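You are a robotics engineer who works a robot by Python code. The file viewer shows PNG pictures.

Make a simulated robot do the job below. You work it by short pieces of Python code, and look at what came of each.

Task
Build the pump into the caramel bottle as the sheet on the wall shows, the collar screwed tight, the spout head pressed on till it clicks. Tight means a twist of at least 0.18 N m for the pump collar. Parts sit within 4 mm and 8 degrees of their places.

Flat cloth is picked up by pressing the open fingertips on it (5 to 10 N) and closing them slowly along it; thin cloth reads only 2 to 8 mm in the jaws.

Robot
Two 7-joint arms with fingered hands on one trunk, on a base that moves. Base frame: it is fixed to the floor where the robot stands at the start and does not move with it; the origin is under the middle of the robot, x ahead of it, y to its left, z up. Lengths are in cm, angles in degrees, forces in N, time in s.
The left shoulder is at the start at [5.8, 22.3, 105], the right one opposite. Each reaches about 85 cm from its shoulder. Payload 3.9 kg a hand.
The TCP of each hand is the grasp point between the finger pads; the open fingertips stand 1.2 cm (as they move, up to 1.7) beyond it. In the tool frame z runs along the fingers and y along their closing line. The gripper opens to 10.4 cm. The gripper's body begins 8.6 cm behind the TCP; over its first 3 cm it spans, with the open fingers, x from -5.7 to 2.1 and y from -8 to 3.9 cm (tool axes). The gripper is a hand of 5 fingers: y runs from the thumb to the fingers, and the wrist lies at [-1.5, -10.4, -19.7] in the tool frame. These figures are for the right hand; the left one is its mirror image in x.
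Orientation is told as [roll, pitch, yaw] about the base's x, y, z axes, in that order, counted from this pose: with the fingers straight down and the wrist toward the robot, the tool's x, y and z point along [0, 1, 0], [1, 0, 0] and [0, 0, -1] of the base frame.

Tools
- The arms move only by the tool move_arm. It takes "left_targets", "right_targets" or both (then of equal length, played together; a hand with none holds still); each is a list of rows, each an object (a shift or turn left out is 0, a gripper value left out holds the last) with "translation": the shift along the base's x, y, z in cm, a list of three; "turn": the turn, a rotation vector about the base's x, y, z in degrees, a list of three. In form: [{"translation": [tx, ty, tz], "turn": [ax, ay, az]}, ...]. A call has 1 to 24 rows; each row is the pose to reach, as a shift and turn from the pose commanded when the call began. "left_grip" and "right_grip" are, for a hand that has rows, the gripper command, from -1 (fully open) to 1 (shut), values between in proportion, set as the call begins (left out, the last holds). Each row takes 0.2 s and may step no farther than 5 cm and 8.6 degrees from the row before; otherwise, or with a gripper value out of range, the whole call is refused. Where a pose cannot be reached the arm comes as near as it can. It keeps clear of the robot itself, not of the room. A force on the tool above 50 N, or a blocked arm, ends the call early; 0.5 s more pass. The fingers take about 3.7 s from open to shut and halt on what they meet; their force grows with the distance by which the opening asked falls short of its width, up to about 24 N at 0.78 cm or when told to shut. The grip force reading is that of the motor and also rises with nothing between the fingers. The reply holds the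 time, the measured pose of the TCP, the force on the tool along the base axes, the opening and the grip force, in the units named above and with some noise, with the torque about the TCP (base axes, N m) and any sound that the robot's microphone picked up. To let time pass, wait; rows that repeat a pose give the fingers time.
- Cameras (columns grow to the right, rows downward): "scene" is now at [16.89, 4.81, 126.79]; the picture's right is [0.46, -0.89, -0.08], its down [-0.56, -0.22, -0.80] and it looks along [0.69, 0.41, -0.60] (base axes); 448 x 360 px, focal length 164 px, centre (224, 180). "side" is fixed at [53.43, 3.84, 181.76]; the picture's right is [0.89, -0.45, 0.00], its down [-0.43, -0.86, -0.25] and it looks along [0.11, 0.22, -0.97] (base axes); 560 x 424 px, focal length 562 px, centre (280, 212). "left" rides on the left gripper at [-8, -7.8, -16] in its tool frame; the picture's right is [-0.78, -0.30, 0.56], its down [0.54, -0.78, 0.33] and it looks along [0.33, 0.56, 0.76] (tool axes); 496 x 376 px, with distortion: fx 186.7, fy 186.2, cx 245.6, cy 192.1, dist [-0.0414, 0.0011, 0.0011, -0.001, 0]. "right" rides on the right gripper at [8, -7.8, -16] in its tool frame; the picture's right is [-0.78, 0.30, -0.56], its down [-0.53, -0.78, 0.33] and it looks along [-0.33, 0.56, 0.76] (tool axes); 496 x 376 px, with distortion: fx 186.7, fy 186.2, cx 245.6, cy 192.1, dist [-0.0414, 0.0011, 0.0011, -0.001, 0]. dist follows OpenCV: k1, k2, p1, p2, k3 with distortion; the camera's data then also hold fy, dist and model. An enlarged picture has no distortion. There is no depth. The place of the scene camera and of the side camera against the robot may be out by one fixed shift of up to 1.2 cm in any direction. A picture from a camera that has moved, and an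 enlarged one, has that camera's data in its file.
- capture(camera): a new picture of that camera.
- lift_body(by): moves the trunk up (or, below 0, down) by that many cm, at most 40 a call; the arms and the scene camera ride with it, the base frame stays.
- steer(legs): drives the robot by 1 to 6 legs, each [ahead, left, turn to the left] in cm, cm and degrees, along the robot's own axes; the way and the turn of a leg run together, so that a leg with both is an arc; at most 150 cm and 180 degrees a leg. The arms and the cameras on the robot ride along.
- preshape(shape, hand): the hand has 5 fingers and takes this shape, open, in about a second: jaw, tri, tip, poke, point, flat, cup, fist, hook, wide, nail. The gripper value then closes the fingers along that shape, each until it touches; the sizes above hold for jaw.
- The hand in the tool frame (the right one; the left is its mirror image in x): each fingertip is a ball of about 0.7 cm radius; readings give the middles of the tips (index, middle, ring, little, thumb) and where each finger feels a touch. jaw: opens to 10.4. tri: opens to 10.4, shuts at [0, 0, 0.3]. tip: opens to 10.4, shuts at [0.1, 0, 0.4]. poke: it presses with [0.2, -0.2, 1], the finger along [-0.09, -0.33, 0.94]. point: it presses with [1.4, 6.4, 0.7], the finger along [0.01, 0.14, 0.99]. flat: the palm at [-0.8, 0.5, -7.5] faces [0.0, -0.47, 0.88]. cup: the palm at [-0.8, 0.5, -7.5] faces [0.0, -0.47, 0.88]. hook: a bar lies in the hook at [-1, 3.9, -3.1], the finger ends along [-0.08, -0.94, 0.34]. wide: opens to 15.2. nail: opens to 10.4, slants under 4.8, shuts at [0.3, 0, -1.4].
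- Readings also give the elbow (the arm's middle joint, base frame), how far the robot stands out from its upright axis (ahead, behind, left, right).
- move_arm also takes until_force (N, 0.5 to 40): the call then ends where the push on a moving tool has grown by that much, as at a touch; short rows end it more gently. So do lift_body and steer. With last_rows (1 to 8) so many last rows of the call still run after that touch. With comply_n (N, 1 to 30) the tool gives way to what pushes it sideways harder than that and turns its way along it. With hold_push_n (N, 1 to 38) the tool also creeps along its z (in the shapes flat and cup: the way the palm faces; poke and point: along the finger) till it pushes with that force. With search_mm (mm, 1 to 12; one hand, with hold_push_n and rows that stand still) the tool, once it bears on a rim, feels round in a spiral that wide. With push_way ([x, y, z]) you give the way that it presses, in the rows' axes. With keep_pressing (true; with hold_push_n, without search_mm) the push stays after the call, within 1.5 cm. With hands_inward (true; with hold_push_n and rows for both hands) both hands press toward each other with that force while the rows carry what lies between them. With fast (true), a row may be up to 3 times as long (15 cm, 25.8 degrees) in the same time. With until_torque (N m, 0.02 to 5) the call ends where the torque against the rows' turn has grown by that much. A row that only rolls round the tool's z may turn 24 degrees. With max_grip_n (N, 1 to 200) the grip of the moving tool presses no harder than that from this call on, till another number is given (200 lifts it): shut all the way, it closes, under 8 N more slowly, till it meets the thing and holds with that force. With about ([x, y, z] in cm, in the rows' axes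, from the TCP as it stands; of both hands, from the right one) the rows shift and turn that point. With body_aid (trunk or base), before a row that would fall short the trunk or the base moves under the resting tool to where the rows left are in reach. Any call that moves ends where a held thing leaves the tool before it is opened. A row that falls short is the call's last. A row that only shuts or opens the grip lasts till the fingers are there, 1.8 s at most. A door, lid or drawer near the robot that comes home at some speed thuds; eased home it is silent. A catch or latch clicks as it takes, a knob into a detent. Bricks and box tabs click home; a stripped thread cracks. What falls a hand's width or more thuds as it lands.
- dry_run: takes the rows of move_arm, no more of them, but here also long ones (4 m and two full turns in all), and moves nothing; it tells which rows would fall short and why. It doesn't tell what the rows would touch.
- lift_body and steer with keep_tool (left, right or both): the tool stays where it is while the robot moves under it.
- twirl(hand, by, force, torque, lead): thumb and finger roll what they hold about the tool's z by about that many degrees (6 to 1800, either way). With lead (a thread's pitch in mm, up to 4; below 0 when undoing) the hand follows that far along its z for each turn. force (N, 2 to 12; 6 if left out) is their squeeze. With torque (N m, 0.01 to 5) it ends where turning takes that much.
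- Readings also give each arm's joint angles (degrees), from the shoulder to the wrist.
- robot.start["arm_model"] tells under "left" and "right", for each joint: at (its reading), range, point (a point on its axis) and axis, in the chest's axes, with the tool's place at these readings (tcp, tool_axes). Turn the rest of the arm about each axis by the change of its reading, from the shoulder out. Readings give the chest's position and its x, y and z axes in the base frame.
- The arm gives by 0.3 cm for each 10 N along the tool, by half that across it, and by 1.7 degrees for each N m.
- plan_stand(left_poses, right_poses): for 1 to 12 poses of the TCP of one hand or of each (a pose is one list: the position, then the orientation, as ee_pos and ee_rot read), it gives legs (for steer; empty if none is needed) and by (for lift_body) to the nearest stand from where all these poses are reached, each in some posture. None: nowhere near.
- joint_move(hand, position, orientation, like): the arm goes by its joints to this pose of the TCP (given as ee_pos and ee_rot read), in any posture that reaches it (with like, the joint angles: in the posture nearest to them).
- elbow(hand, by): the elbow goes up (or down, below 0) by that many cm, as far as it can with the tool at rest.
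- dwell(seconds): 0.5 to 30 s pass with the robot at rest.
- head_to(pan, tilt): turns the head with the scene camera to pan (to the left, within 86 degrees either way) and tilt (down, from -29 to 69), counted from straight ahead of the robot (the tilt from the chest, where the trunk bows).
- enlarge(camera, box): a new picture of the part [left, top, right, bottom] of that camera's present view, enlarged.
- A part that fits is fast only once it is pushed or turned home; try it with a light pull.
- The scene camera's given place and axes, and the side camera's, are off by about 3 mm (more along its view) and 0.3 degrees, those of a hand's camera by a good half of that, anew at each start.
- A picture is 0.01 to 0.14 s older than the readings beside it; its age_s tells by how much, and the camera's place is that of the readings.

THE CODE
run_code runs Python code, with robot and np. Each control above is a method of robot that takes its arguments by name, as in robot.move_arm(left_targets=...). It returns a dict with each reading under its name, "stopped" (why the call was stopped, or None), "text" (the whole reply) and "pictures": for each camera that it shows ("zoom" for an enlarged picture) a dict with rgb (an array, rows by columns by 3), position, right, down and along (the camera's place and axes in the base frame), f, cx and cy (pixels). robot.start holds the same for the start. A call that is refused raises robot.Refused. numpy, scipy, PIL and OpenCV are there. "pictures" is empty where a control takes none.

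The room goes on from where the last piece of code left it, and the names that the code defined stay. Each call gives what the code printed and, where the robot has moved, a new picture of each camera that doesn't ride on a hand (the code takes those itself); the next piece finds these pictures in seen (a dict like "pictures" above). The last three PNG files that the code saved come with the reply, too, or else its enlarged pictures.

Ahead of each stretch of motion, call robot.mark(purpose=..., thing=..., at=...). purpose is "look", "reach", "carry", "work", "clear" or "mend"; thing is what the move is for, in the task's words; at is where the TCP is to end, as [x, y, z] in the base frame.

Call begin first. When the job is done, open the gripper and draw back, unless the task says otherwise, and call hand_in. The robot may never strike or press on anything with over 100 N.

Request:
begin()

```text
The code runs in /workdir/runs/start0.
time_s: 0.0
left_ee_pos: [52.05, 22.45, 111.33]
left_ee_rot: [-0.1, 0.2, 0.1]
left_contact_force: [-0.4, 0.3, 0.7]
left_moment: [0.0, 0.04, 0.0]
left_finger_gap: 10.36
left_grip_force: 0.1
left_shape: jaw
left_fingertips: [[-0.59, 5.75, 0.24], [1.11, 5.96, 0.37], [2.7, 5.96, -0.05], [4.29, 5.71, -1.88], [0.02, -5.89, 0.17]]
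left_joint angles: [119.4, 46.4, -66.8, 98.5, 79.7, -101.9, 48.6]
left_elbow: [27.87, 44.93, 113.76]
right_ee_pos: [43.45, -3.89, 111.1]
right_ee_rot: [0.0, 0.1, 0.1]
right_contact_force: [-0.2, -0.3, -0.1]
right_moment: [-0.01, -0.01, -0.01]
right_finger_gap: 10.38
right_grip_force: 0.1
right_shape: jaw
right_fingertips: [[0.57, 5.72, 0.22], [-1.08, 5.92, 0.42], [-2.86, 5.89, 0.02], [-4.35, 5.69, -1.87], [0.01, -5.9, 0.25]]
right_joint angles: [144.8, 26.1, -91.6, 106.3, -82.5, 89.8, -99.9]
right_elbow: [26.92, -34.95, 126.55]
trunk travel left (down, up): [-17.4, 21.7]
robot x, y, heading: [-0.01, 0.34, 0.0]
stands out: [59.6, 42.4, 52.6, 40.7]
chest position: [2.12, -0.0, 105.63]
chest axes: [[0.9855, -0.0001, -0.1695], [0.0, 1.0, -0.0008], [0.1695, 0.0008, 0.9855]]
head pan, tilt: [27.5, 28.0]
at 0 s; pictures: scene, side
```

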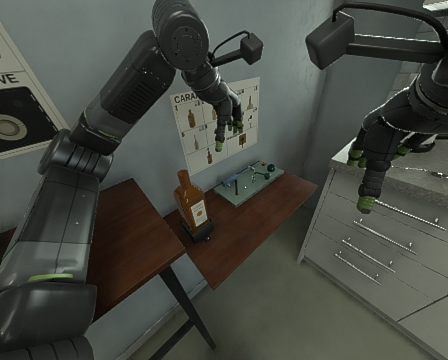

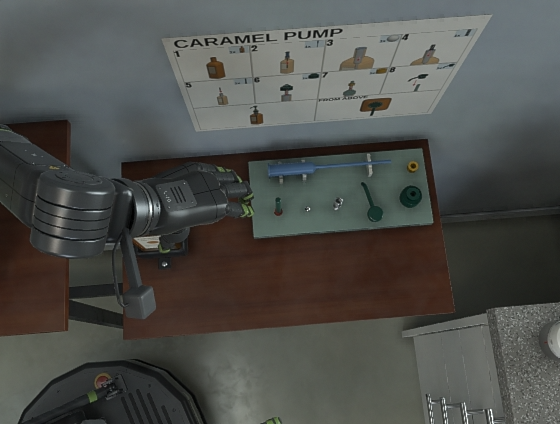

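```python
from PIL import Image
import json
def save(p,name,scale=1):
    im=Image.fromarray(np.asarray(p['rgb']).astype(np.uint8))
    if scale!=1: im=im.resize((int(im.width*scale),int(im.height*scale)),Image.LANCZOS)
    im.save(name)
print(robot.start.keys())
print(robot.start['arm_model'])
r=robot.enlarge(camera='side',box=[155,10,330,140]); z1=r['pictures']['zoom']; save(z1,'a.png'); print(z1['rgb'].shape, {k:v for k,v in z1.items() if k!='rgb'})
r=robot.enlarge(camera='side',box=[315,5,495,140]); z2=r['pictures']['zoom']; save(z2,'b.png')
r=robot.enlarge(camera='side',box=[245,125,440,255]); z3=r['pictures']['zoom']; save(z3,'c.png')
print(r['text'])
```

```text
dict_keys(['stopped', 'text', 'time_s', 'left_ee_pos', 'left_ee_rot', 'left_contact_force', 'left_moment', 'left_finger_gap', 'left_grip_force', 'left_shape', 'left_fingertips', 'left_joint angles', 'left_elbow', 'right_ee_pos', 'right_ee_rot', 'right_contact_force', 'right_moment', 'right_finger_gap', 'right_grip_force', 'right_shape', 'right_fingertips', 'right_joint angles', 'right_elbow', 'trunk travel left (down, up)', 'robot x, y, heading', 'stands out', 'chest position', 'chest axes', 'head pan, tilt', 'pictures', 'arm_model'])
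{'left': {'at': [119.42, 46.45, -66.84, 98.47, 79.65, -101.87, 48.63], 'range': [[-66.0, 170.0], [-23.0, 147.0], [-147.0, 147.0], [2.0, 144.0], [-164.0, 164.0], [-115.0, 115.0], [-172.0, 172.0]], 'point': [[3.8, 15.27, 0.05], [3.8, 22.22, 0.06], [9.69, 29.34, 3.4], [24.21, 44.69, 12.54], [28.35, 38.83, 19.34], [34.39, 23.74, 31.93], [38.4, 23.75, 28.17]], 'axis': [[0.0001, -1.0, -0.0008], [-0.4927, -0.0008, 0.8702], [-0.5994, -0.7246, -0.3401], [0.7011, -0.2703, -0.6599], [-0.2937, 0.7338, -0.6126], [-0.5133, -0.6617, -0.5465], [-0.7287, -0.0002, 0.6848]], 'slides': [False, False, False, False, False, False, False], 'tcp': [48.03, 22.25, 14.27], 'tool_axes': [[-0.0009, 1.0, -0.0006], [0.9855, 0.0009, 0.1699], [0.1699, -0.0004, -0.9855]]}, 'right': {'at': [144.78, 26.15, -91.56, 106.27, -82.45, 89.82, -99.94], 'range': [[-66.0, 170.0], [-23.0, 147.0], [-147.0, 147.0], [2.0, 144.0], [-164.0, 164.0], [-115.0, 115.0], [-172.0, 172.0]], 'point': [[3.8, -15.44, 0.03], [3.8, -22.39, 0.02], [8.88, -26.73, 7.23], [21.27, -35.05, 24.76], [23.58, -25.87, 27.58], [26.04, -5.62, 30.17], [30.05, -5.6, 26.4]], 'axis': [[0.0001, -1.0, -0.0008], [0.818, 0.0006, -0.5752], [0.5164, -0.4412, 0.7339], [-0.8108, 0.0238, 0.5848], [0.1198, 0.9848, 0.1259], [-0.6744, 0.1738, -0.7176], [0.7289, 0.002, -0.6846]], 'slides': [False, False, False, False, False, False, False], 'tcp': [39.69, -4.07, 12.51], 'tool_axes': [[-0.0006, 1.0, 0.0023], [0.9854, 0.0002, 0.1701], [0.1701, 0.0023, -0.9854]]}}
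(424, 560, 3) {'position': array([ 53.43,   3.84, 181.76]), 'right': array([ 0.8936, -0.4489,  0.    ]), 'down': array([-0.4345, -0.865 , -0.2509]), 'along': array([ 0.1126,  0.2242, -0.968 ]), 'f': 1799.0, 'cx': 400.0, 'cy': 650.4, 'age_s': 0.098}
2.87 times; it has an f, cx and cy of its own
at 0 s; pictures: a.png, b.png, c.png
```

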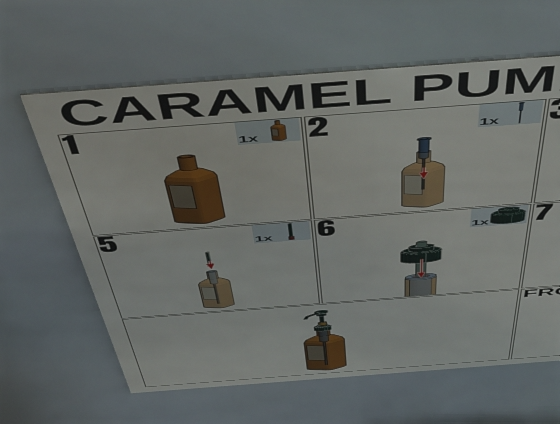

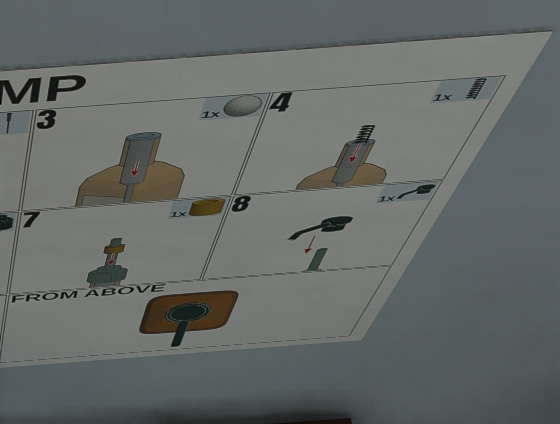

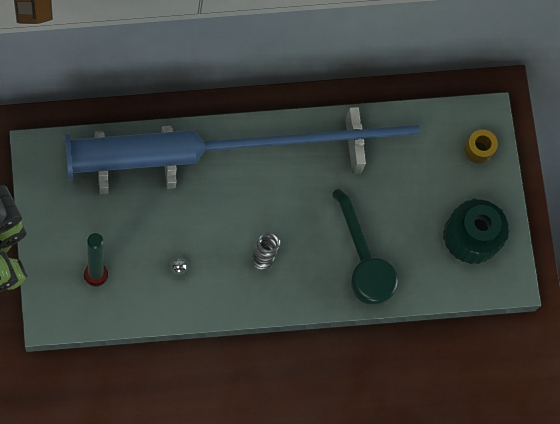

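```python
def zoom(cam,box,name=None,scale=1):
    r=robot.enlarge(camera=cam,box=box); z=r['pictures']['zoom']
    if name: save(z,name,scale)
    return z
def mosaic(zs,name,cols=2,scale=1):
    ims=[Image.fromarray(np.asarray(z['rgb']).astype(np.uint8)) for z in zs]
    w=max(i.width for i in ims);h=max(i.height for i in ims)
    rows=(len(ims)+cols-1)//cols
    M=Image.new('RGB',(w*cols,h*rows))
    for k,i in enumerate(ims): M.paste(i,((k%cols)*w,(k//cols)*h))
    if scale!=1: M=M.resize((int(M.width*scale),int(M.height*scale)),Image.LANCZOS)
    M.save(name)
zs=[zoom('side',b) for b in ([250,30,340,98],[320,25,410,93],[395,22,485,90],[180,66,270,134])]
mosaic(zs,'a.png',2,1.4)
zs=[zoom('side',b) for b in ([240,62,330,130],[310,60,400,128],[375,55,465,123])]+[zoom('scene',[165,70,265,175])]
mosaic(zs,'b.png',2,1.4)
zs=[zoom('scene',b) for b in ([155,160,255,250],[205,145,295,220])]
mosaic(zs,'c.png',2,1.6)
```

```text
at 0 s; pictures: a.png, b.png, c.png
```

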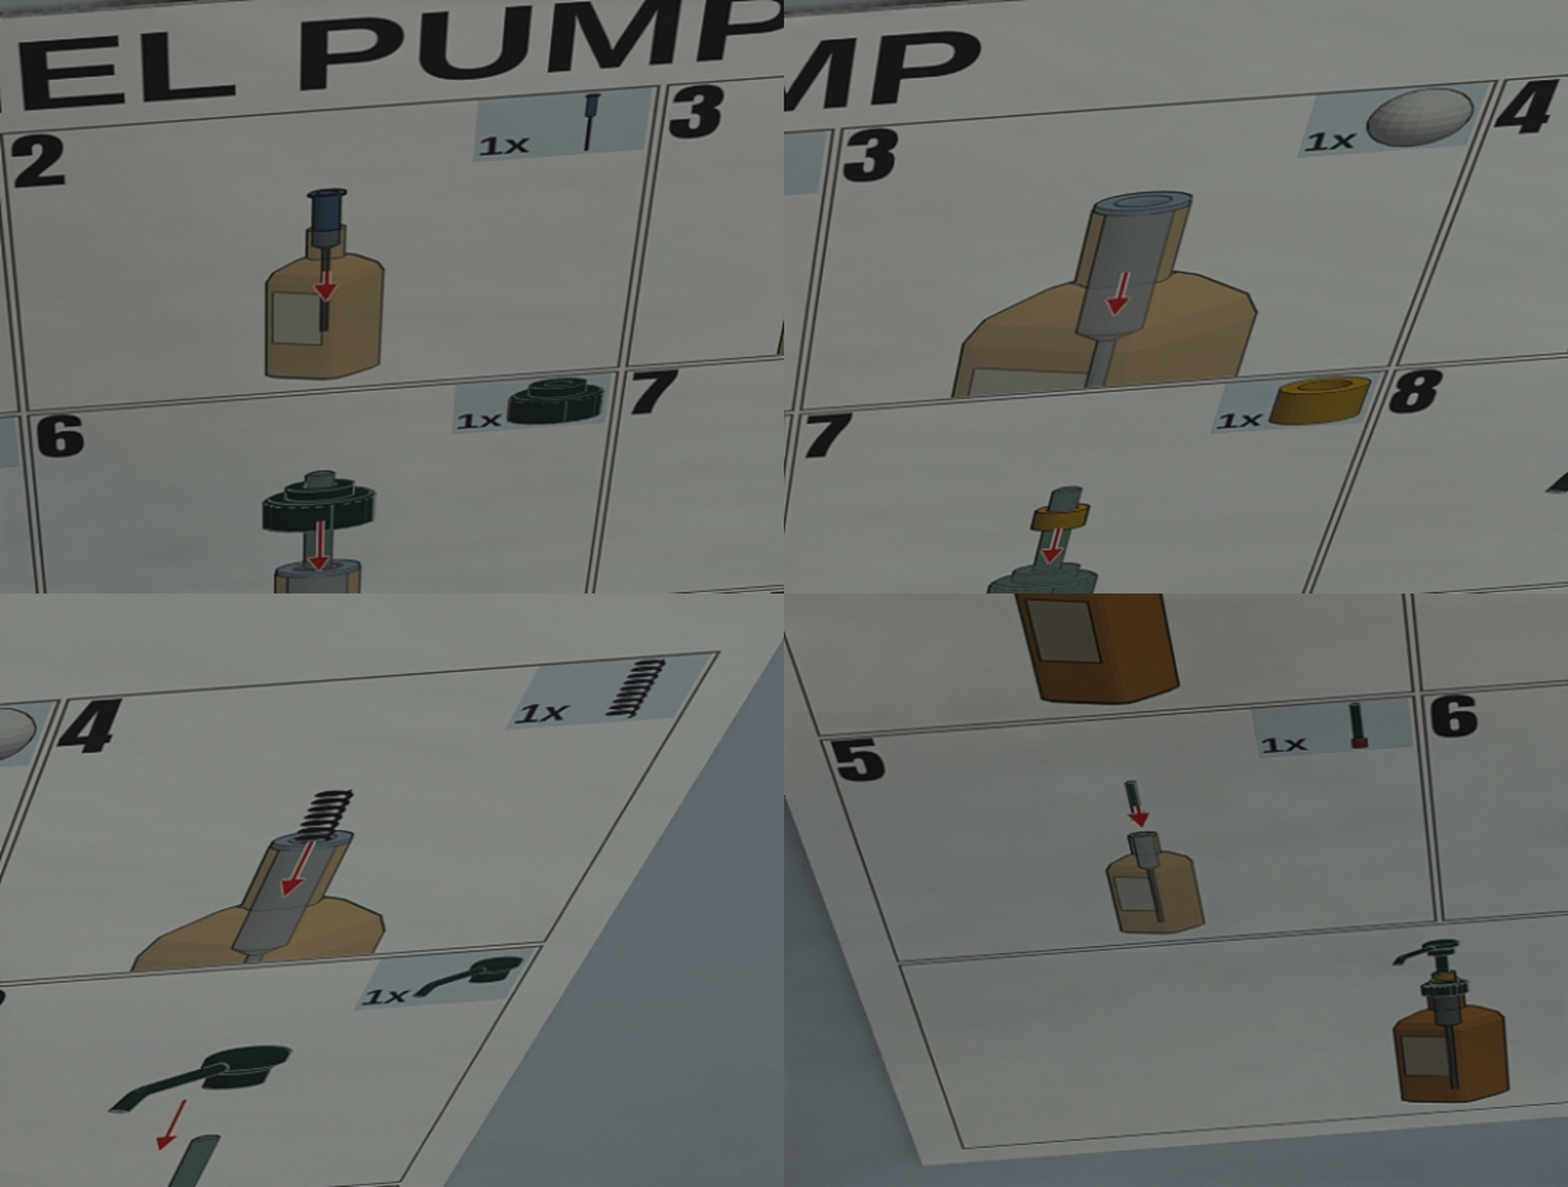

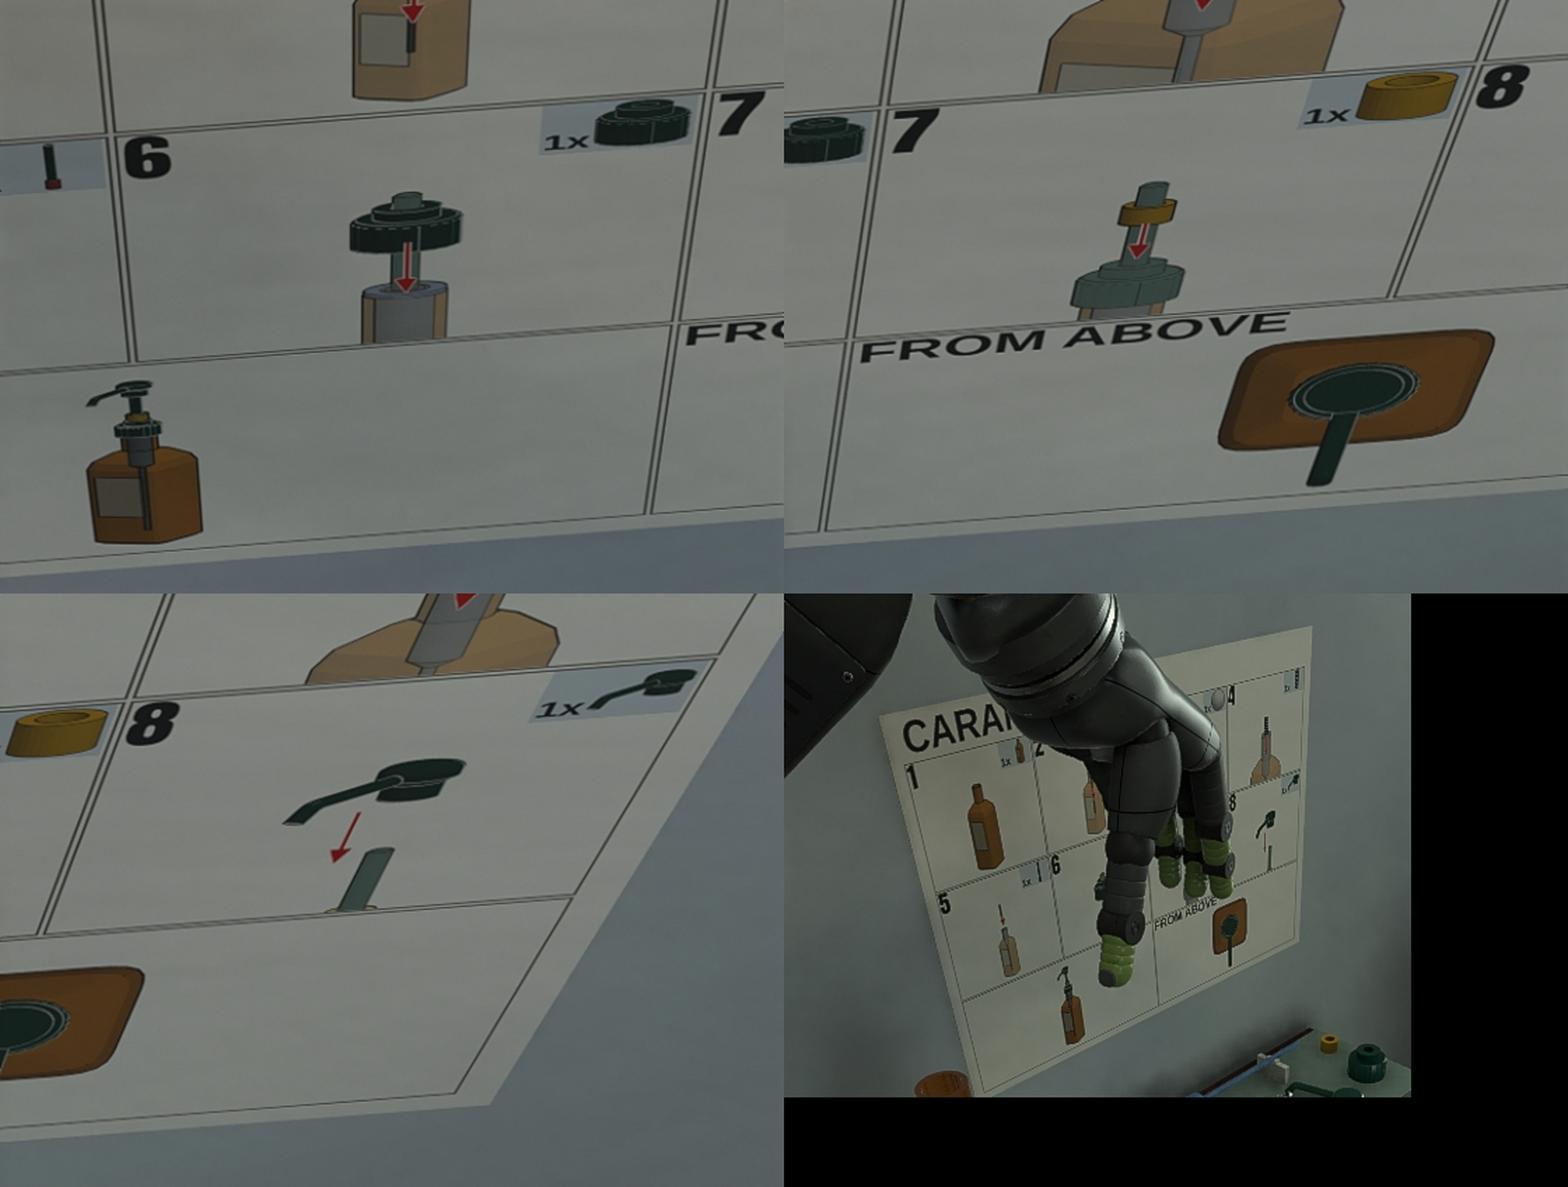

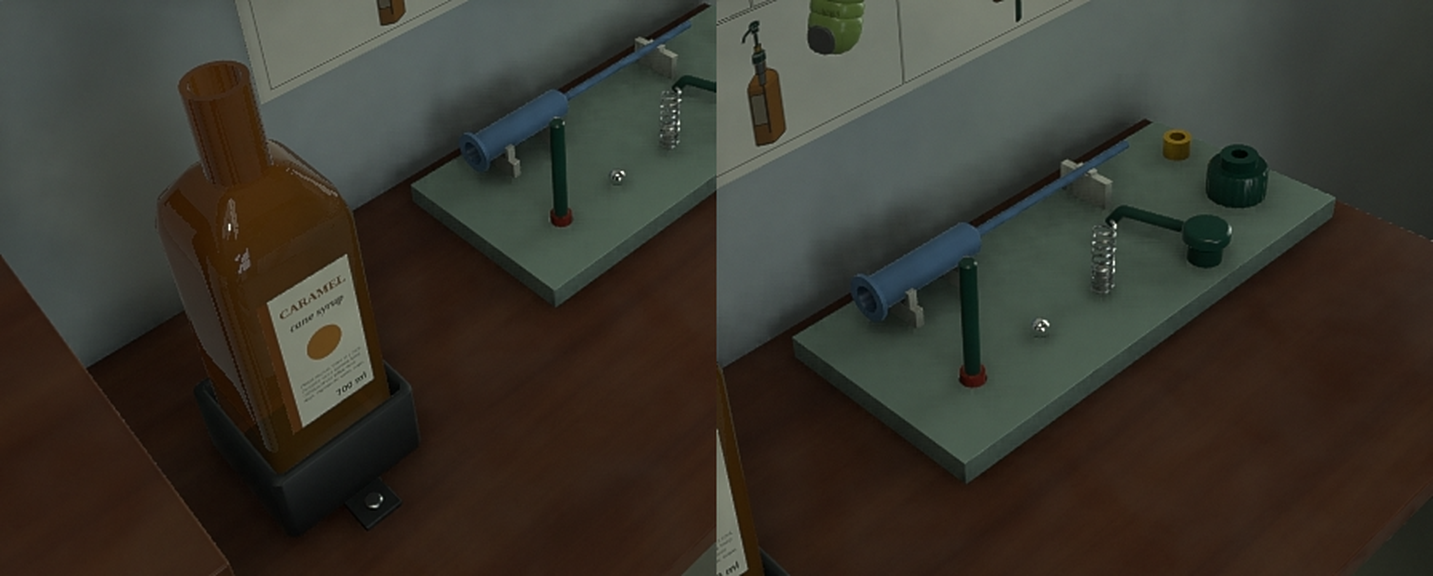

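```python
L=robot.capture(camera='left')['pictures']['left']; Rr=robot.capture(camera='right')['pictures']['right']
print({k:v for k,v in L.items() if k!='rgb'})
print({k:v for k,v in Rr.items() if k!='rgb'})
mosaic([L,Rr],'a.png',2,1.6)
sA=zoom('side',[245,150,338,220+0]); sB=zoom('side',[345,145,438,215]); sC=zoom('side',[245,180,338,250]); sD=zoom('side',[345,170,438,240])
mosaic([sA,sB,sC,sD],'b.png',2,1.5)
cA=zoom('scene',[208,165,258,210]); cB=zoom('scene',[240,150,290,195]); cC=zoom('scene',[162,162,212,207]); cD=zoom('scene',[175,200,225,245])
mosaic([cA,cB,cC,cD],'c.png',2,1.5)
for z in (sA,cA): print(z['rgb'].shape,z['f'])
```

```text
{'position': array([ 44.33,  14.33, 127.41]), 'right': array([-0.2955, -0.7777, -0.5547]), 'down': array([-0.7785,  0.5327, -0.332 ]), 'along': array([ 0.5537,  0.3338, -0.7629]), 'f': 186.7, 'cx': 245.6, 'cy': 192.1, 'fy': 186.2, 'dist': array([-0.0414,  0.0011,  0.0011, -0.001 ,  0.    ]), 'model': 'radial', 'age_s': 0.038}
{'position': array([ 35.6 ,   3.95, 126.94]), 'right': array([ 0.2949, -0.7767,  0.5566]), 'down': array([-0.7775, -0.5336, -0.3328]), 'along': array([ 0.5555, -0.3346, -0.7612]), 'f': 186.7, 'cx': 245.6, 'cy': 192.1, 'fy': 186.2, 'dist': array([-0.0414,  0.0011,  0.0011, -0.001 ,  0.    ]), 'model': 'radial', 'age_s': 0.05}
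(424, 560, 3) 3385.2
(360, 448, 3) 1311.7
at 0 s; pictures: a.png, b.png, c.png
```

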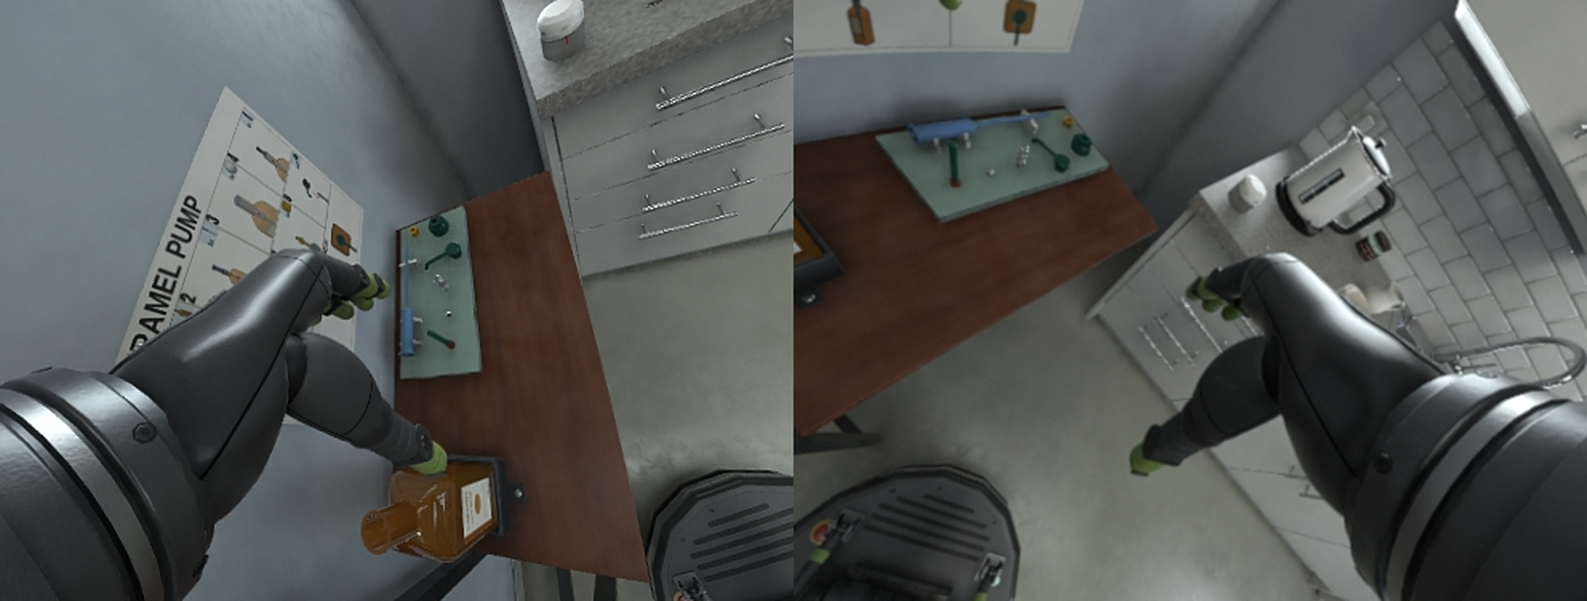

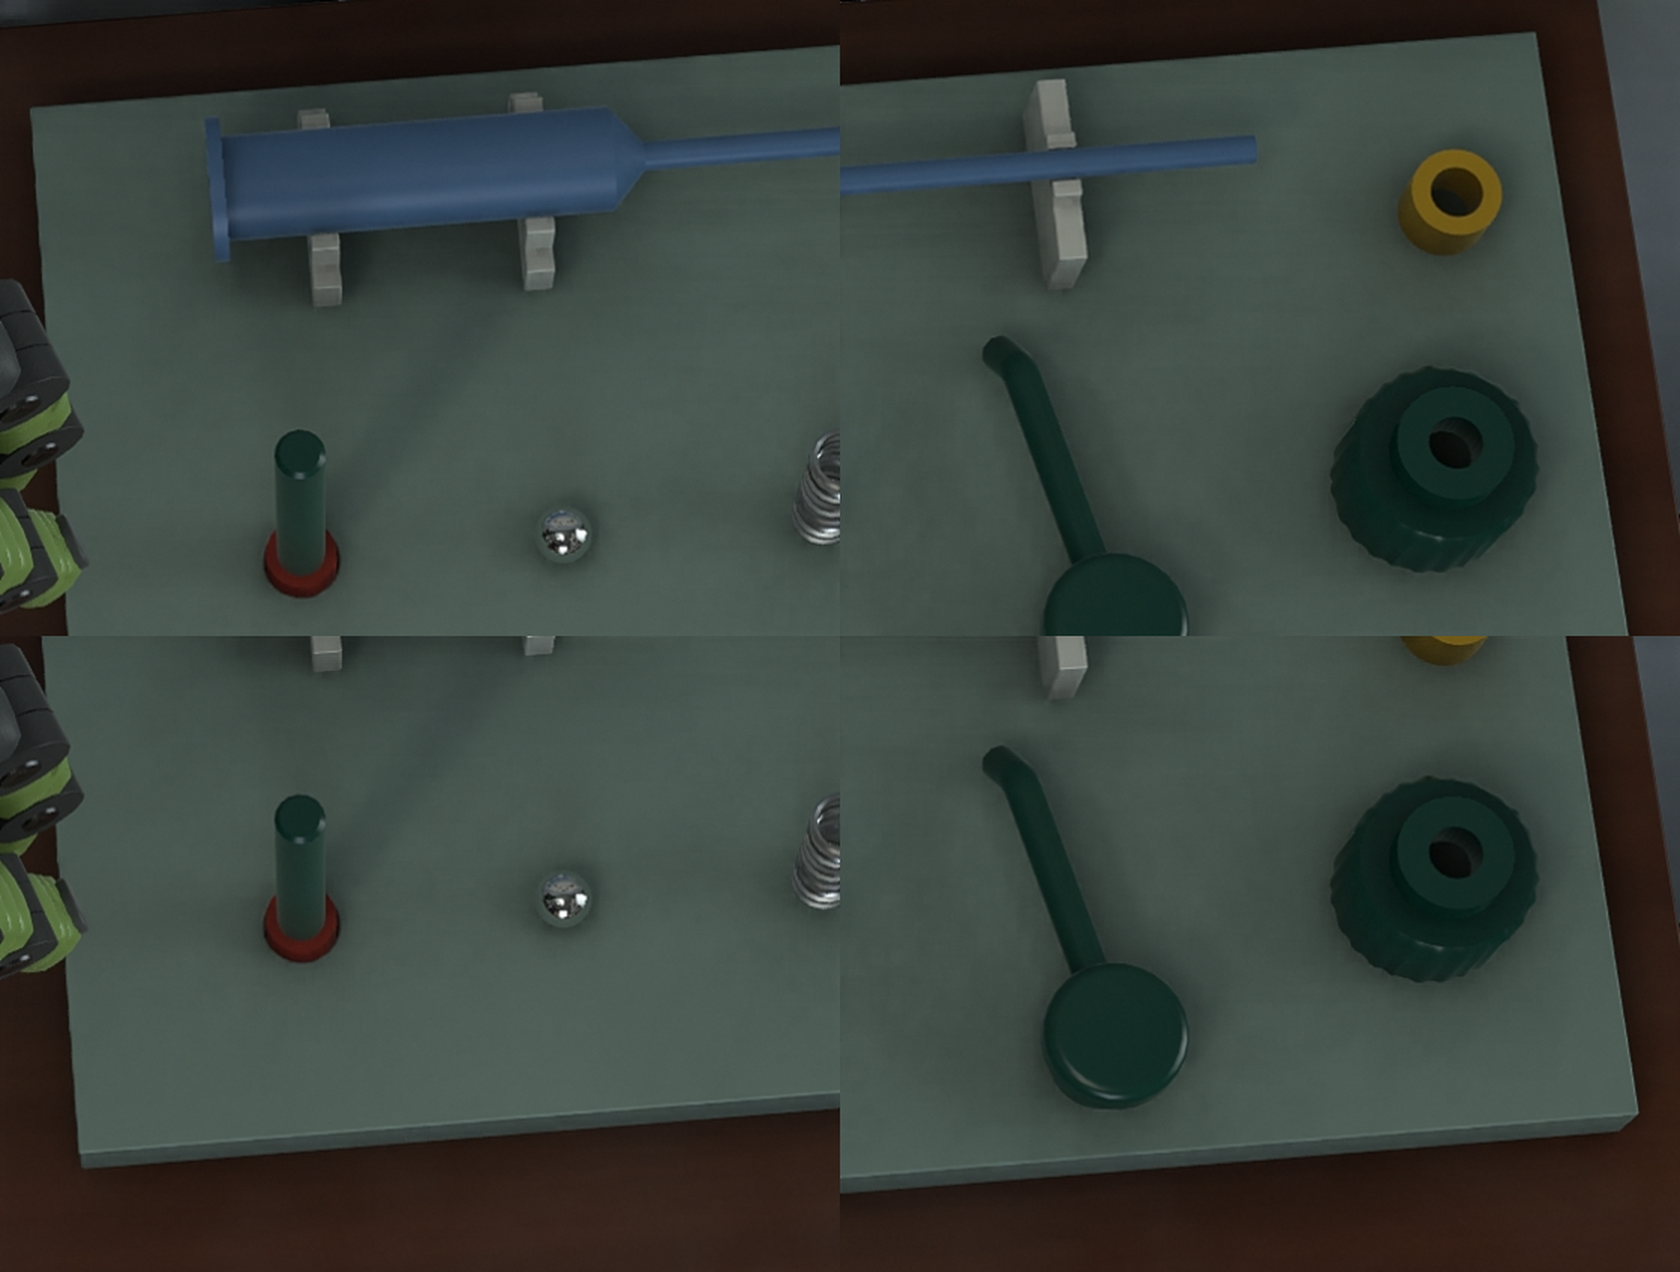

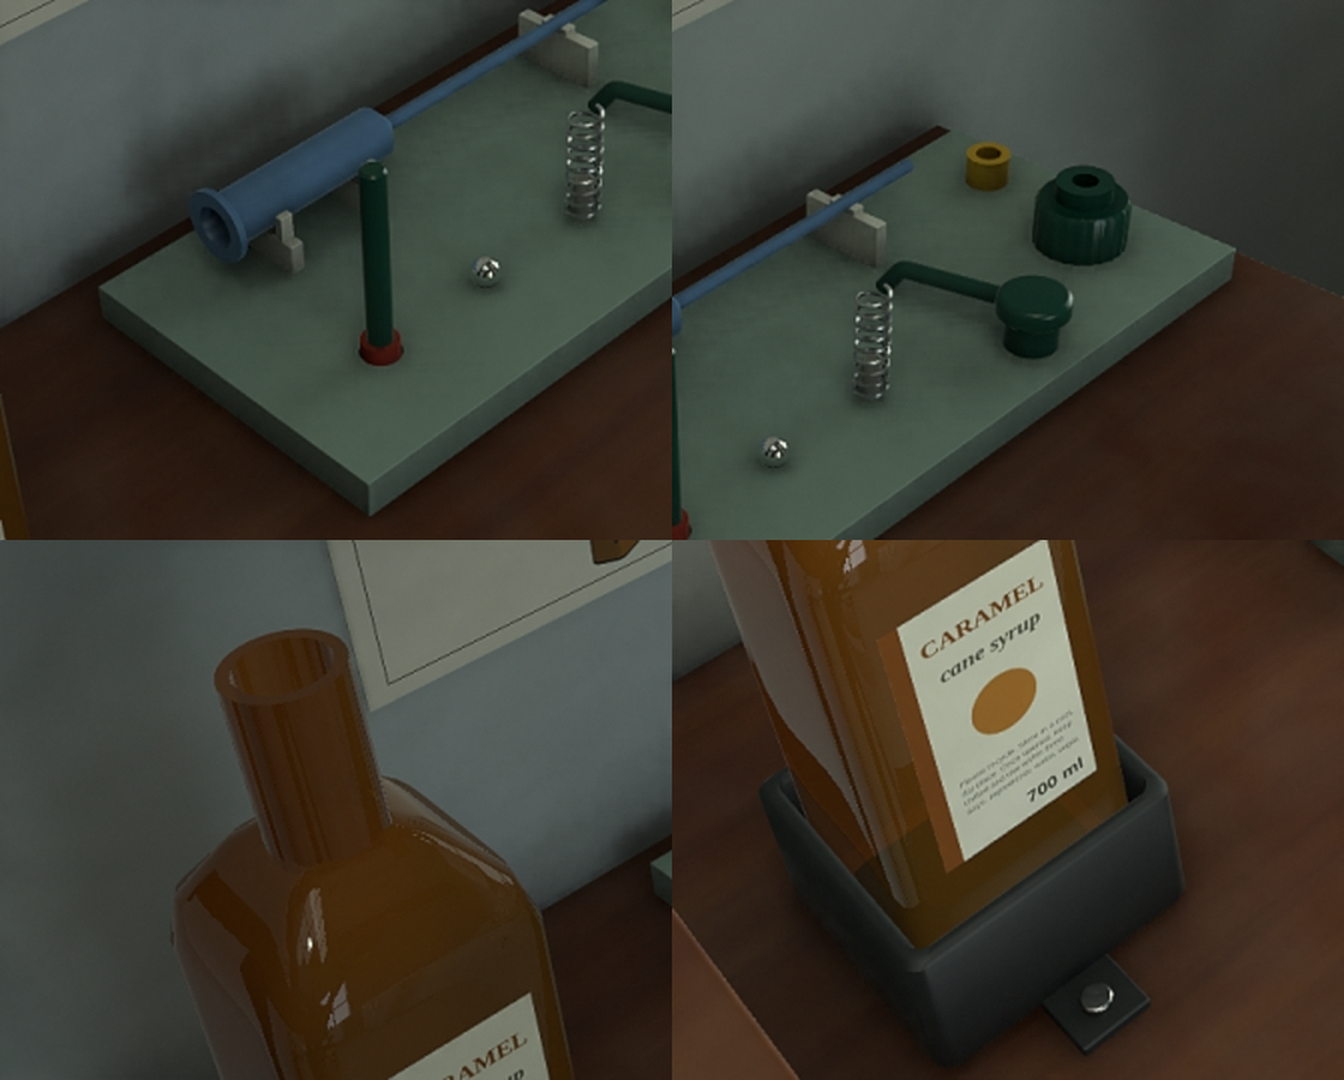

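```python
import cv2
from scipy.spatial.transform import Rotation as Rot
np.set_printoptions(precision=2,suppress=True,linewidth=160)
def ray(p,u,v):
    if 'dist' in p and p.get('dist') is not None:
        K=np.array([[p['f'],0,p['cx']],[0,p.get('fy',p['f']),p['cy']],[0,0,1]])
        x,y=cv2.undistortPoints(np.array([[[u,v]]],float),K,np.array(p['dist'],float))[0,0]
    else:
        x=(u-p['cx'])/p['f']; y=(v-p['cy'])/p.get('fy',p['f'])
    d=x*np.array(p['right'])+y*np.array(p['down'])+np.array(p['along'])
    return np.array(p['position'],float),d/np.linalg.norm(d)
def tri(*obs):
    A=np.zeros((3,3));b=np.zeros(3);rs=[ray(*o) for o in obs]
    for o,d in rs:
        M=np.eye(3)-np.outer(d,d);A+=M;b+=M@o
    X=np.linalg.solve(A,b)
    return X,np.array([np.linalg.norm(np.cross(X-o,d)) for o,d in rs])
def onz(p,u,v,z):
    o,d=ray(p,u,v); return o+d*(z-o[2])/d[2]
def proj(p,X):
    X=np.atleast_2d(np.array(X,float))-np.array(p['position'])
    M=np.array([p['right'],p['down'],p['along']]); c=X@M.T
    x=c[:,0]/c[:,2];y=c[:,1]/c[:,2]
    if 'dist' in p and p.get('dist') is not None:
        k1,k2,p1,p2,k3=p['dist'];r2=x*x+y*y;s=1+k1*r2+k2*r2**2+k3*r2**3
        x,y=x*s+2*p1*x*y+p2*(r2+2*x*x),y*s+p1*(r2+2*y*y)+2*p2*x*y
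    return np.squeeze(np.stack([p['f']*x+p['cx'],p.get('fy',p['f'])*y+p['cy']],1))
lA=zoom('left',[240,180,322,242]); lB=zoom('left',[235,125,317,187]); lC=zoom('left',[205,300,287,362]); lD=zoom('left',[265,280,347,342])
mosaic([lA,lB,lC,lD],'a.png',2,1.5)
rA=zoom('right',[45,62,145,142]); rB=zoom('right',[120,58,202,120]);
mosaic([rA,rB],'b.png',2,1.5)
print({k:v for k,v in lA.items() if k!='rgb'},lA['rgb'].shape)
s=1.5
print('ball',tri((sA,564.5/s,534/s),(cA,486/s,271/s)))
print('piston top',tri((sA,300.5/s,453/s),(cA,373/s,170/s)))
print('tray FL',tri((sC,80/s,(1155-636)/s),(cA,369/s,485/s)))
print('tray BL',tri((sA,31/s,108/s),(cA,100/s,288/s)))
print('tray FR',tri((sD,(1637-840)/s,(1112-636)/s),(cB,(1236-672)/s,249/s)))
print('tray BR',tri((sB,(1535-840)/s,(33)/s),(cB,(951-672)/s,131/s)))
print('ring top',tri((sB,(1456.5-840)/s,191.5/s),(cB,(988.5-672)/s,153/s)))
print('collar top',tri((sB,(1455.5-840)/s,442/s),(cB,(1085-672)/s,180/s)))
print('head top',tri((sD,(1116.5-840)/s,(1029-636)/s),(cB,(1035-672)/s,295/s)))
print('tube end',tri((sB,(1255-840)/s,149/s),(cB,(911-672)/s,164/s)))
print('flange',tri((sA,210/s,190/s),(cA,215/s,228/s)))
```

```text
{'position': array([ 44.33,  14.33, 127.41]), 'right': array([-0.3 , -0.78, -0.55]), 'down': array([-0.78,  0.53, -0.33]), 'along': array([ 0.55,  0.33, -0.76]), 'f': 1116.5, 'cx': 33.9, 'cy': 73.1, 'age_s': 0.038} (375, 496, 3)
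ball (array([70.25, 25.6 , 79.49]), array([0.14, 0.14]))
piston top (array([65.18, 27.69, 87.15]), array([0.14, 0.14]))
tray FL (array([58.87, 25.34, 79.02]), array([0.13, 0.13]))
tray BL (array([64.51, 39.19, 78.89]), array([0.2, 0.2]))
tray FR (array([90.18, 12.75, 79.08]), array([0.14, 0.14]))
tray BR (array([95.84, 26.62, 78.9 ]), array([0.06, 0.06]))
ring top (array([91.92, 23.86, 80.5 ]), array([0.13, 0.13]))
collar top (array([88.57, 18.89, 82.09]), array([0.11, 0.11]))
head top (array([80.75, 18.81, 81.4 ]), array([0.14, 0.14]))
tube end (array([88.24, 26.31, 81.55]), array([0.18, 0.18]))
flange (array([66.77, 35.09, 81.34]), array([0.15, 0.15]))
at 0 s; pictures: a.png, b.png
```

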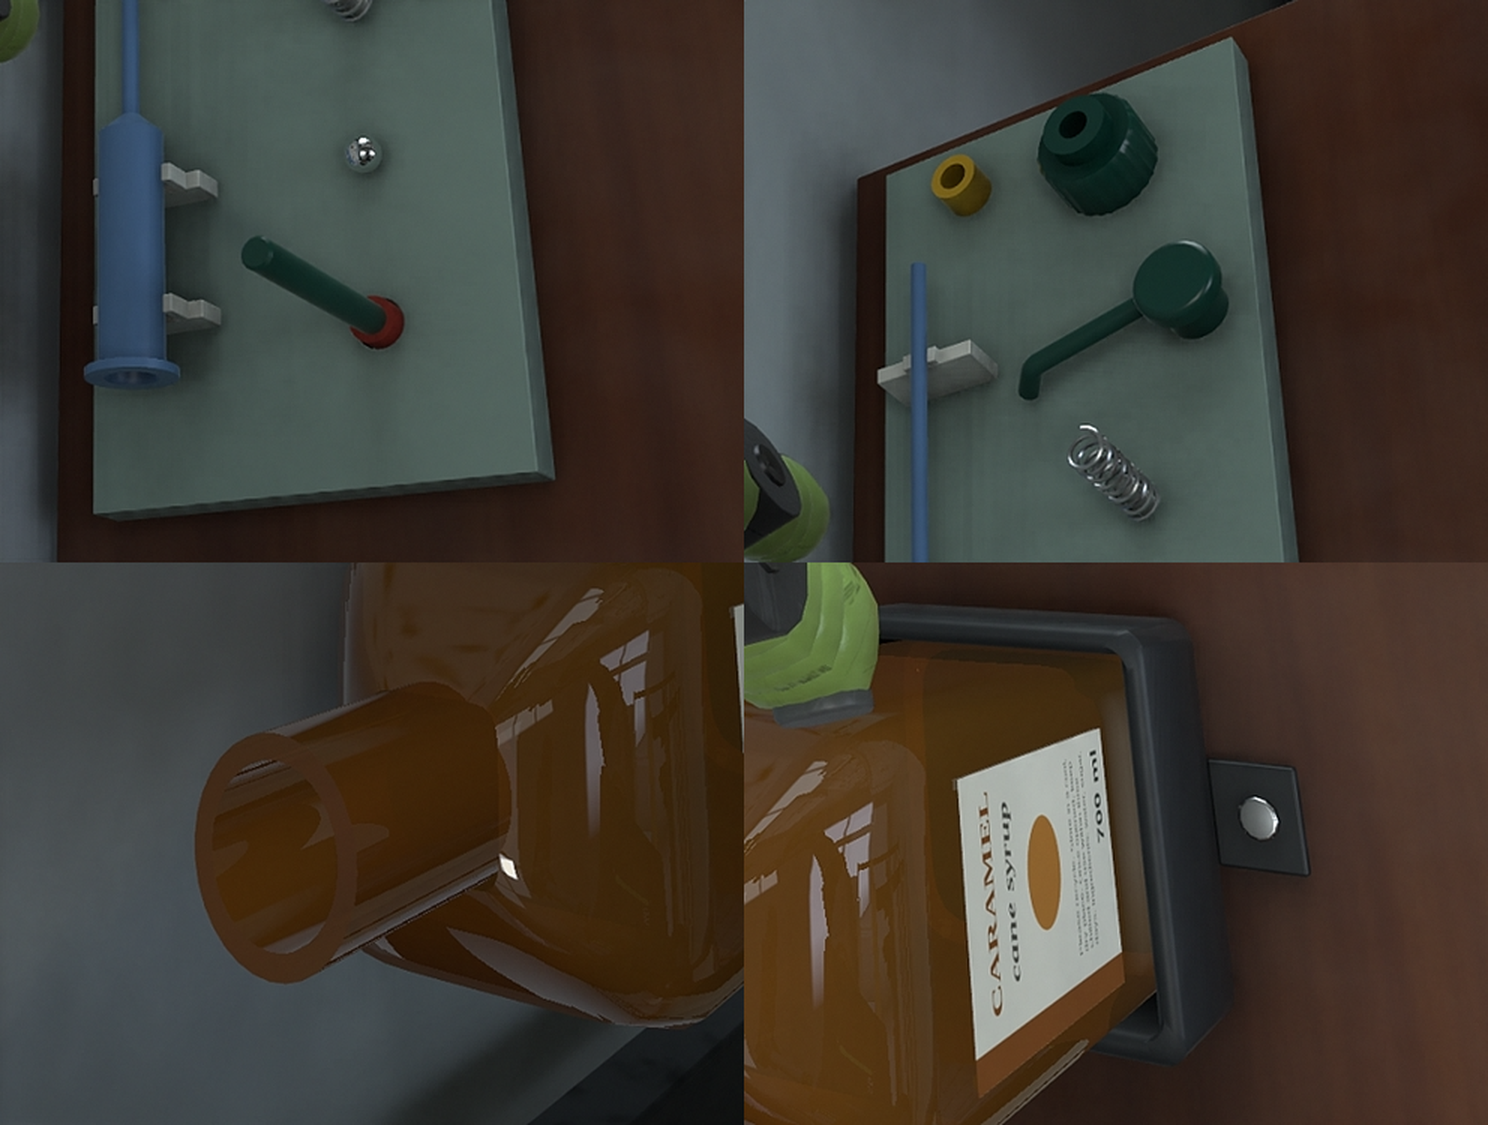

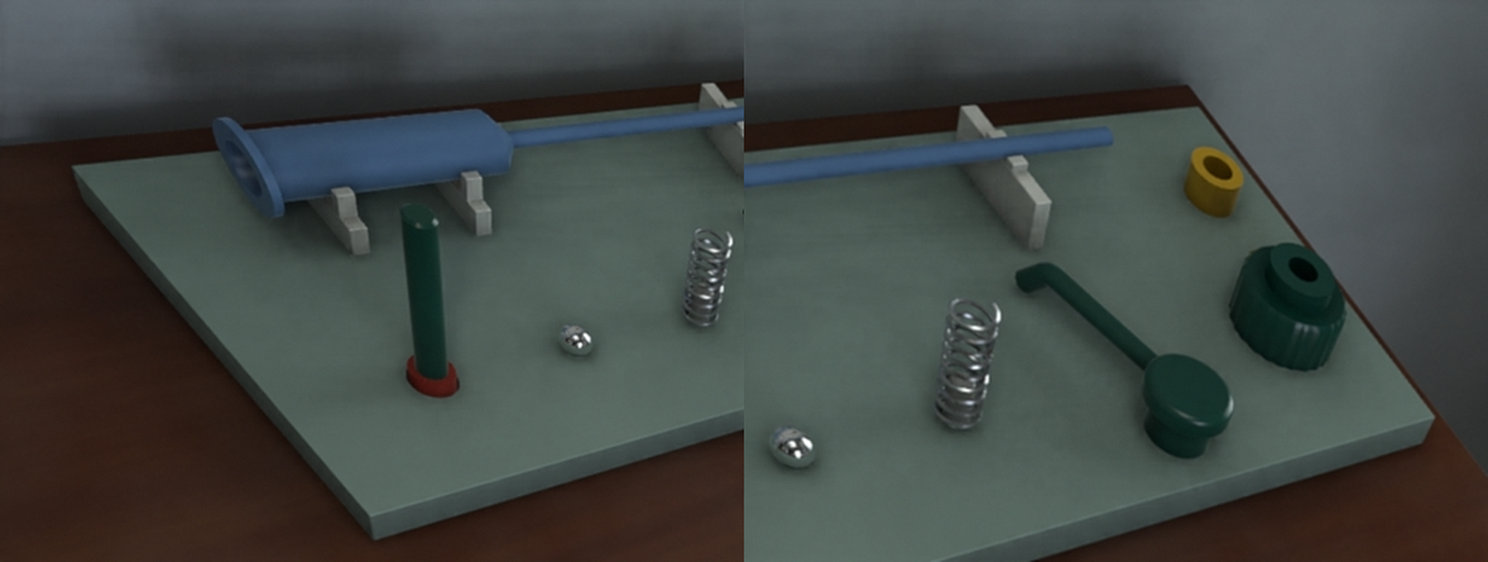

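```python
from scipy.optimize import least_squares
s=1.5
def P(z,u,v,ox=0,oy=0,s=1.5): return (z,(u-ox)/s,(v-oy)/s)
obs={
'ball':[('side',)+P(sA,564.5,534),('scene',)+P(cA,486,271),('left',)+P(lA,363.5,153.5),('right',)+P(rA,576,340)],
'piston':[('side',)+P(sA,300.5,453),('scene',)+P(cA,373,170),('left',)+P(lA,257,253.5),('right',)+P(rA,419,215)],
'FL':[('side',)+P(sC,80,1155,0,636),('scene',)+P(cA,369,485),('left',)+P(lA,537,473),('right',)+P(rA,371,517)],
'BL':[('side',)+P(sA,31,108),('scene',)+P(cA,100,288),('left',)+P(lA,94,513.5),('right',)+P(rA,73,166)],
'FR':[('side',)+P(sD,1637,1112,840,636),('scene',)+P(cB,1236,249,672),('left',)+P(lB,1232,37,744),('right',)+P(rB,1434,418,744)],
'BR':[('side',)+P(sB,1535,33,840),('scene',)+P(cB,951,131,672),('left',)+P(lB,887,175,744),('right',)+P(rB,1199,107,744)],
'ring':[('side',)+P(sB,1456.5,191.5,840),('scene',)+P(cB,988.5,153,672),('left',)+P(lB,953,176,744),('right',)+P(rB,1217,167,744)],
'collar':[('side',)+P(sB,1455.5,442,840),('scene',)+P(cB,1085,180,672),('left',)+P(lB,1072,124,744),('right',)+P(rB,1303,269,744)],
'head':[('side',)+P(sD,1116.5,1029,840,636),('scene',)+P(cB,1035,295,672),('left',)+P(lB,1173.5,281,744),('right',)+P(rB,1189,389,744)],
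'tube':[('side',)+P(sB,1255,149,840),('scene',)+P(cB,911,164,672),('left',)+P(lB,919,266,744),('right',)+P(rB,1109,135.5,744)],
'flange':[('side',)+P(sA,210,190),('scene',)+P(cA,215,228),('left',)+P(lA,132,376),('right',)+P(rA,245,168)],
'neck':[('scene',)+P(cC,282,667,0,540),('left',)+P(lC,276,858,0,562.5)],
'bolt':[('scene',)+P(cD,1097,996,672,540),('left',)+P(lD,1257,818,744,562.5)],
'labTR':[('scene',)+P(cC,531,993,0,540),('left',)+P(lD,957,779,744,562.5)],
'labBR':[('scene',)+P(cD,1096,769,672,540),('left',)+P(lD,1101,729,744,562.5)],
'FLb':[('side',)+P(sC,83,1168,0,636),('scene',)+P(cA,370,517),('left',)+P(lA,555,481),('right',)+P(rA,375,541)],
'sprT':[('scene',)+P(cB,874,298,672),('left',)+P(lB,1086,447,744),('right',)+P(rB,975,313,744)],
'sprB':[('scene',)+P(cB,871,393,672),('left',)+P(lB,1146,502,744),('right',)+P(rB,959,415,744)],
}
def adj(p,dp,dr):
    q=dict(p);R=Rot.from_rotvec(np.radians(dr)).as_matrix()
    q['position']=np.array(p['position'])+dp
    for k in('right','down','along'): q[k]=R@np.array(p[k])
    return q
cams=['side','scene','left','right'];names=list(obs)
X0=np.array([tri(*[o[1:] for o in obs[n]])[0] for n in names])
def res(x):
    sh=x[:3];c=x[3:27].reshape(4,6);X=x[27:].reshape(-1,3);r=[sh/0.6]
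    for i,k in enumerate(cams):
        w=1 if i<2 else 0.55
        r+=[c[i,:3]/(0.25*w),c[i,3:]/(0.25*w)]
    for n,Xn in zip(names,X):
        for k,z,u,v in obs[n]:
            i=cams.index(k);q=adj(z,c[i,:3]+(sh if i<2 else 0),c[i,3:])
            r.append((proj(q,Xn)-[u,v])/(0.8 if not n.startswith('spr') else 2))
    return np.concatenate(r)
sol=least_squares(res,np.r_[np.zeros(27),X0.ravel()],loss='soft_l1')
print(sol.cost,sol.x[:3]);print(sol.x[3:27].reshape(4,6))
PT=dict(zip(names,sol.x[27:].reshape(-1,3)))
for n in names: print(n,PT[n])
cov=np.linalg.inv(sol.jac.T@sol.jac);print(np.sqrt(np.diag(cov))[27:33])
e=PT['FR']-PT['FL'];print(np.degrees(np.arctan2(e[1],e[0])),np.linalg.norm(e))
e=PT['BR']-PT['BL'];print(np.degrees(np.arctan2(e[1],e[0])))
e=PT['tube']-PT['flange'];print(np.degrees(np.arctan2(e[1],e[0])),np.linalg.norm(e))
```

```text
17.318886217669963 [-0.42 -0.54  0.76]
[[ 0.02 -0.02 -0.03 -0.05 -0.12  0.02]
 [-0.08 -0.05  0.12  0.08  0.08  0.07]
 [ 0.02 -0.03 -0.39 -0.01  0.01 -0.09]
 [-0.    0.06  0.16  0.02 -0.04  0.06]]
ball [70.08 25.16 79.94]
piston [64.96 27.24 87.7 ]
FL [58.66 24.91 79.43]
BL [64.28 38.8  79.41]
FR [90.12 12.27 79.53]
BR [95.73 26.1  79.5 ]
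ring [91.82 23.43 80.99]
collar [88.47 18.42 82.61]
head [80.65 18.36 81.78]
tube [88.13 25.92 82.  ]
flange [66.56 34.65 81.91]
neck [ 43.59  33.35 103.21]
bolt [41.53 28.   78.55]
labTR [44.54 28.86 93.67]
labBR [44.49 28.79 84.81]
FLb [58.68 24.94 77.84]
sprT [75.25 23.12 84.13]
sprB [75.27 23.11 79.57]
[0.24 0.18 0.44 0.2  0.18 0.38]
-21.891045360589548 33.90249479379267
-21.99198003104521
-22.031657493758555 23.27299248396101
at 0 s; pictures: none, as the robot has not moved
```

```python
S0=robot.start['pictures']['side'];C0=robot.start['pictures']['scene']
def bright(p,g=0.7):
    q=dict(p);q['rgb']=(255*(np.asarray(p['rgb'])/255.)**g).astype(np.uint8);return q
save(bright(S0),'a.png',3);save(bright(C0),'b.png',3);mosaic([bright(L),bright(Rr)],'c.png',2,2)
```

```text
at 0 s; pictures: a.png, b.png, c.png
```

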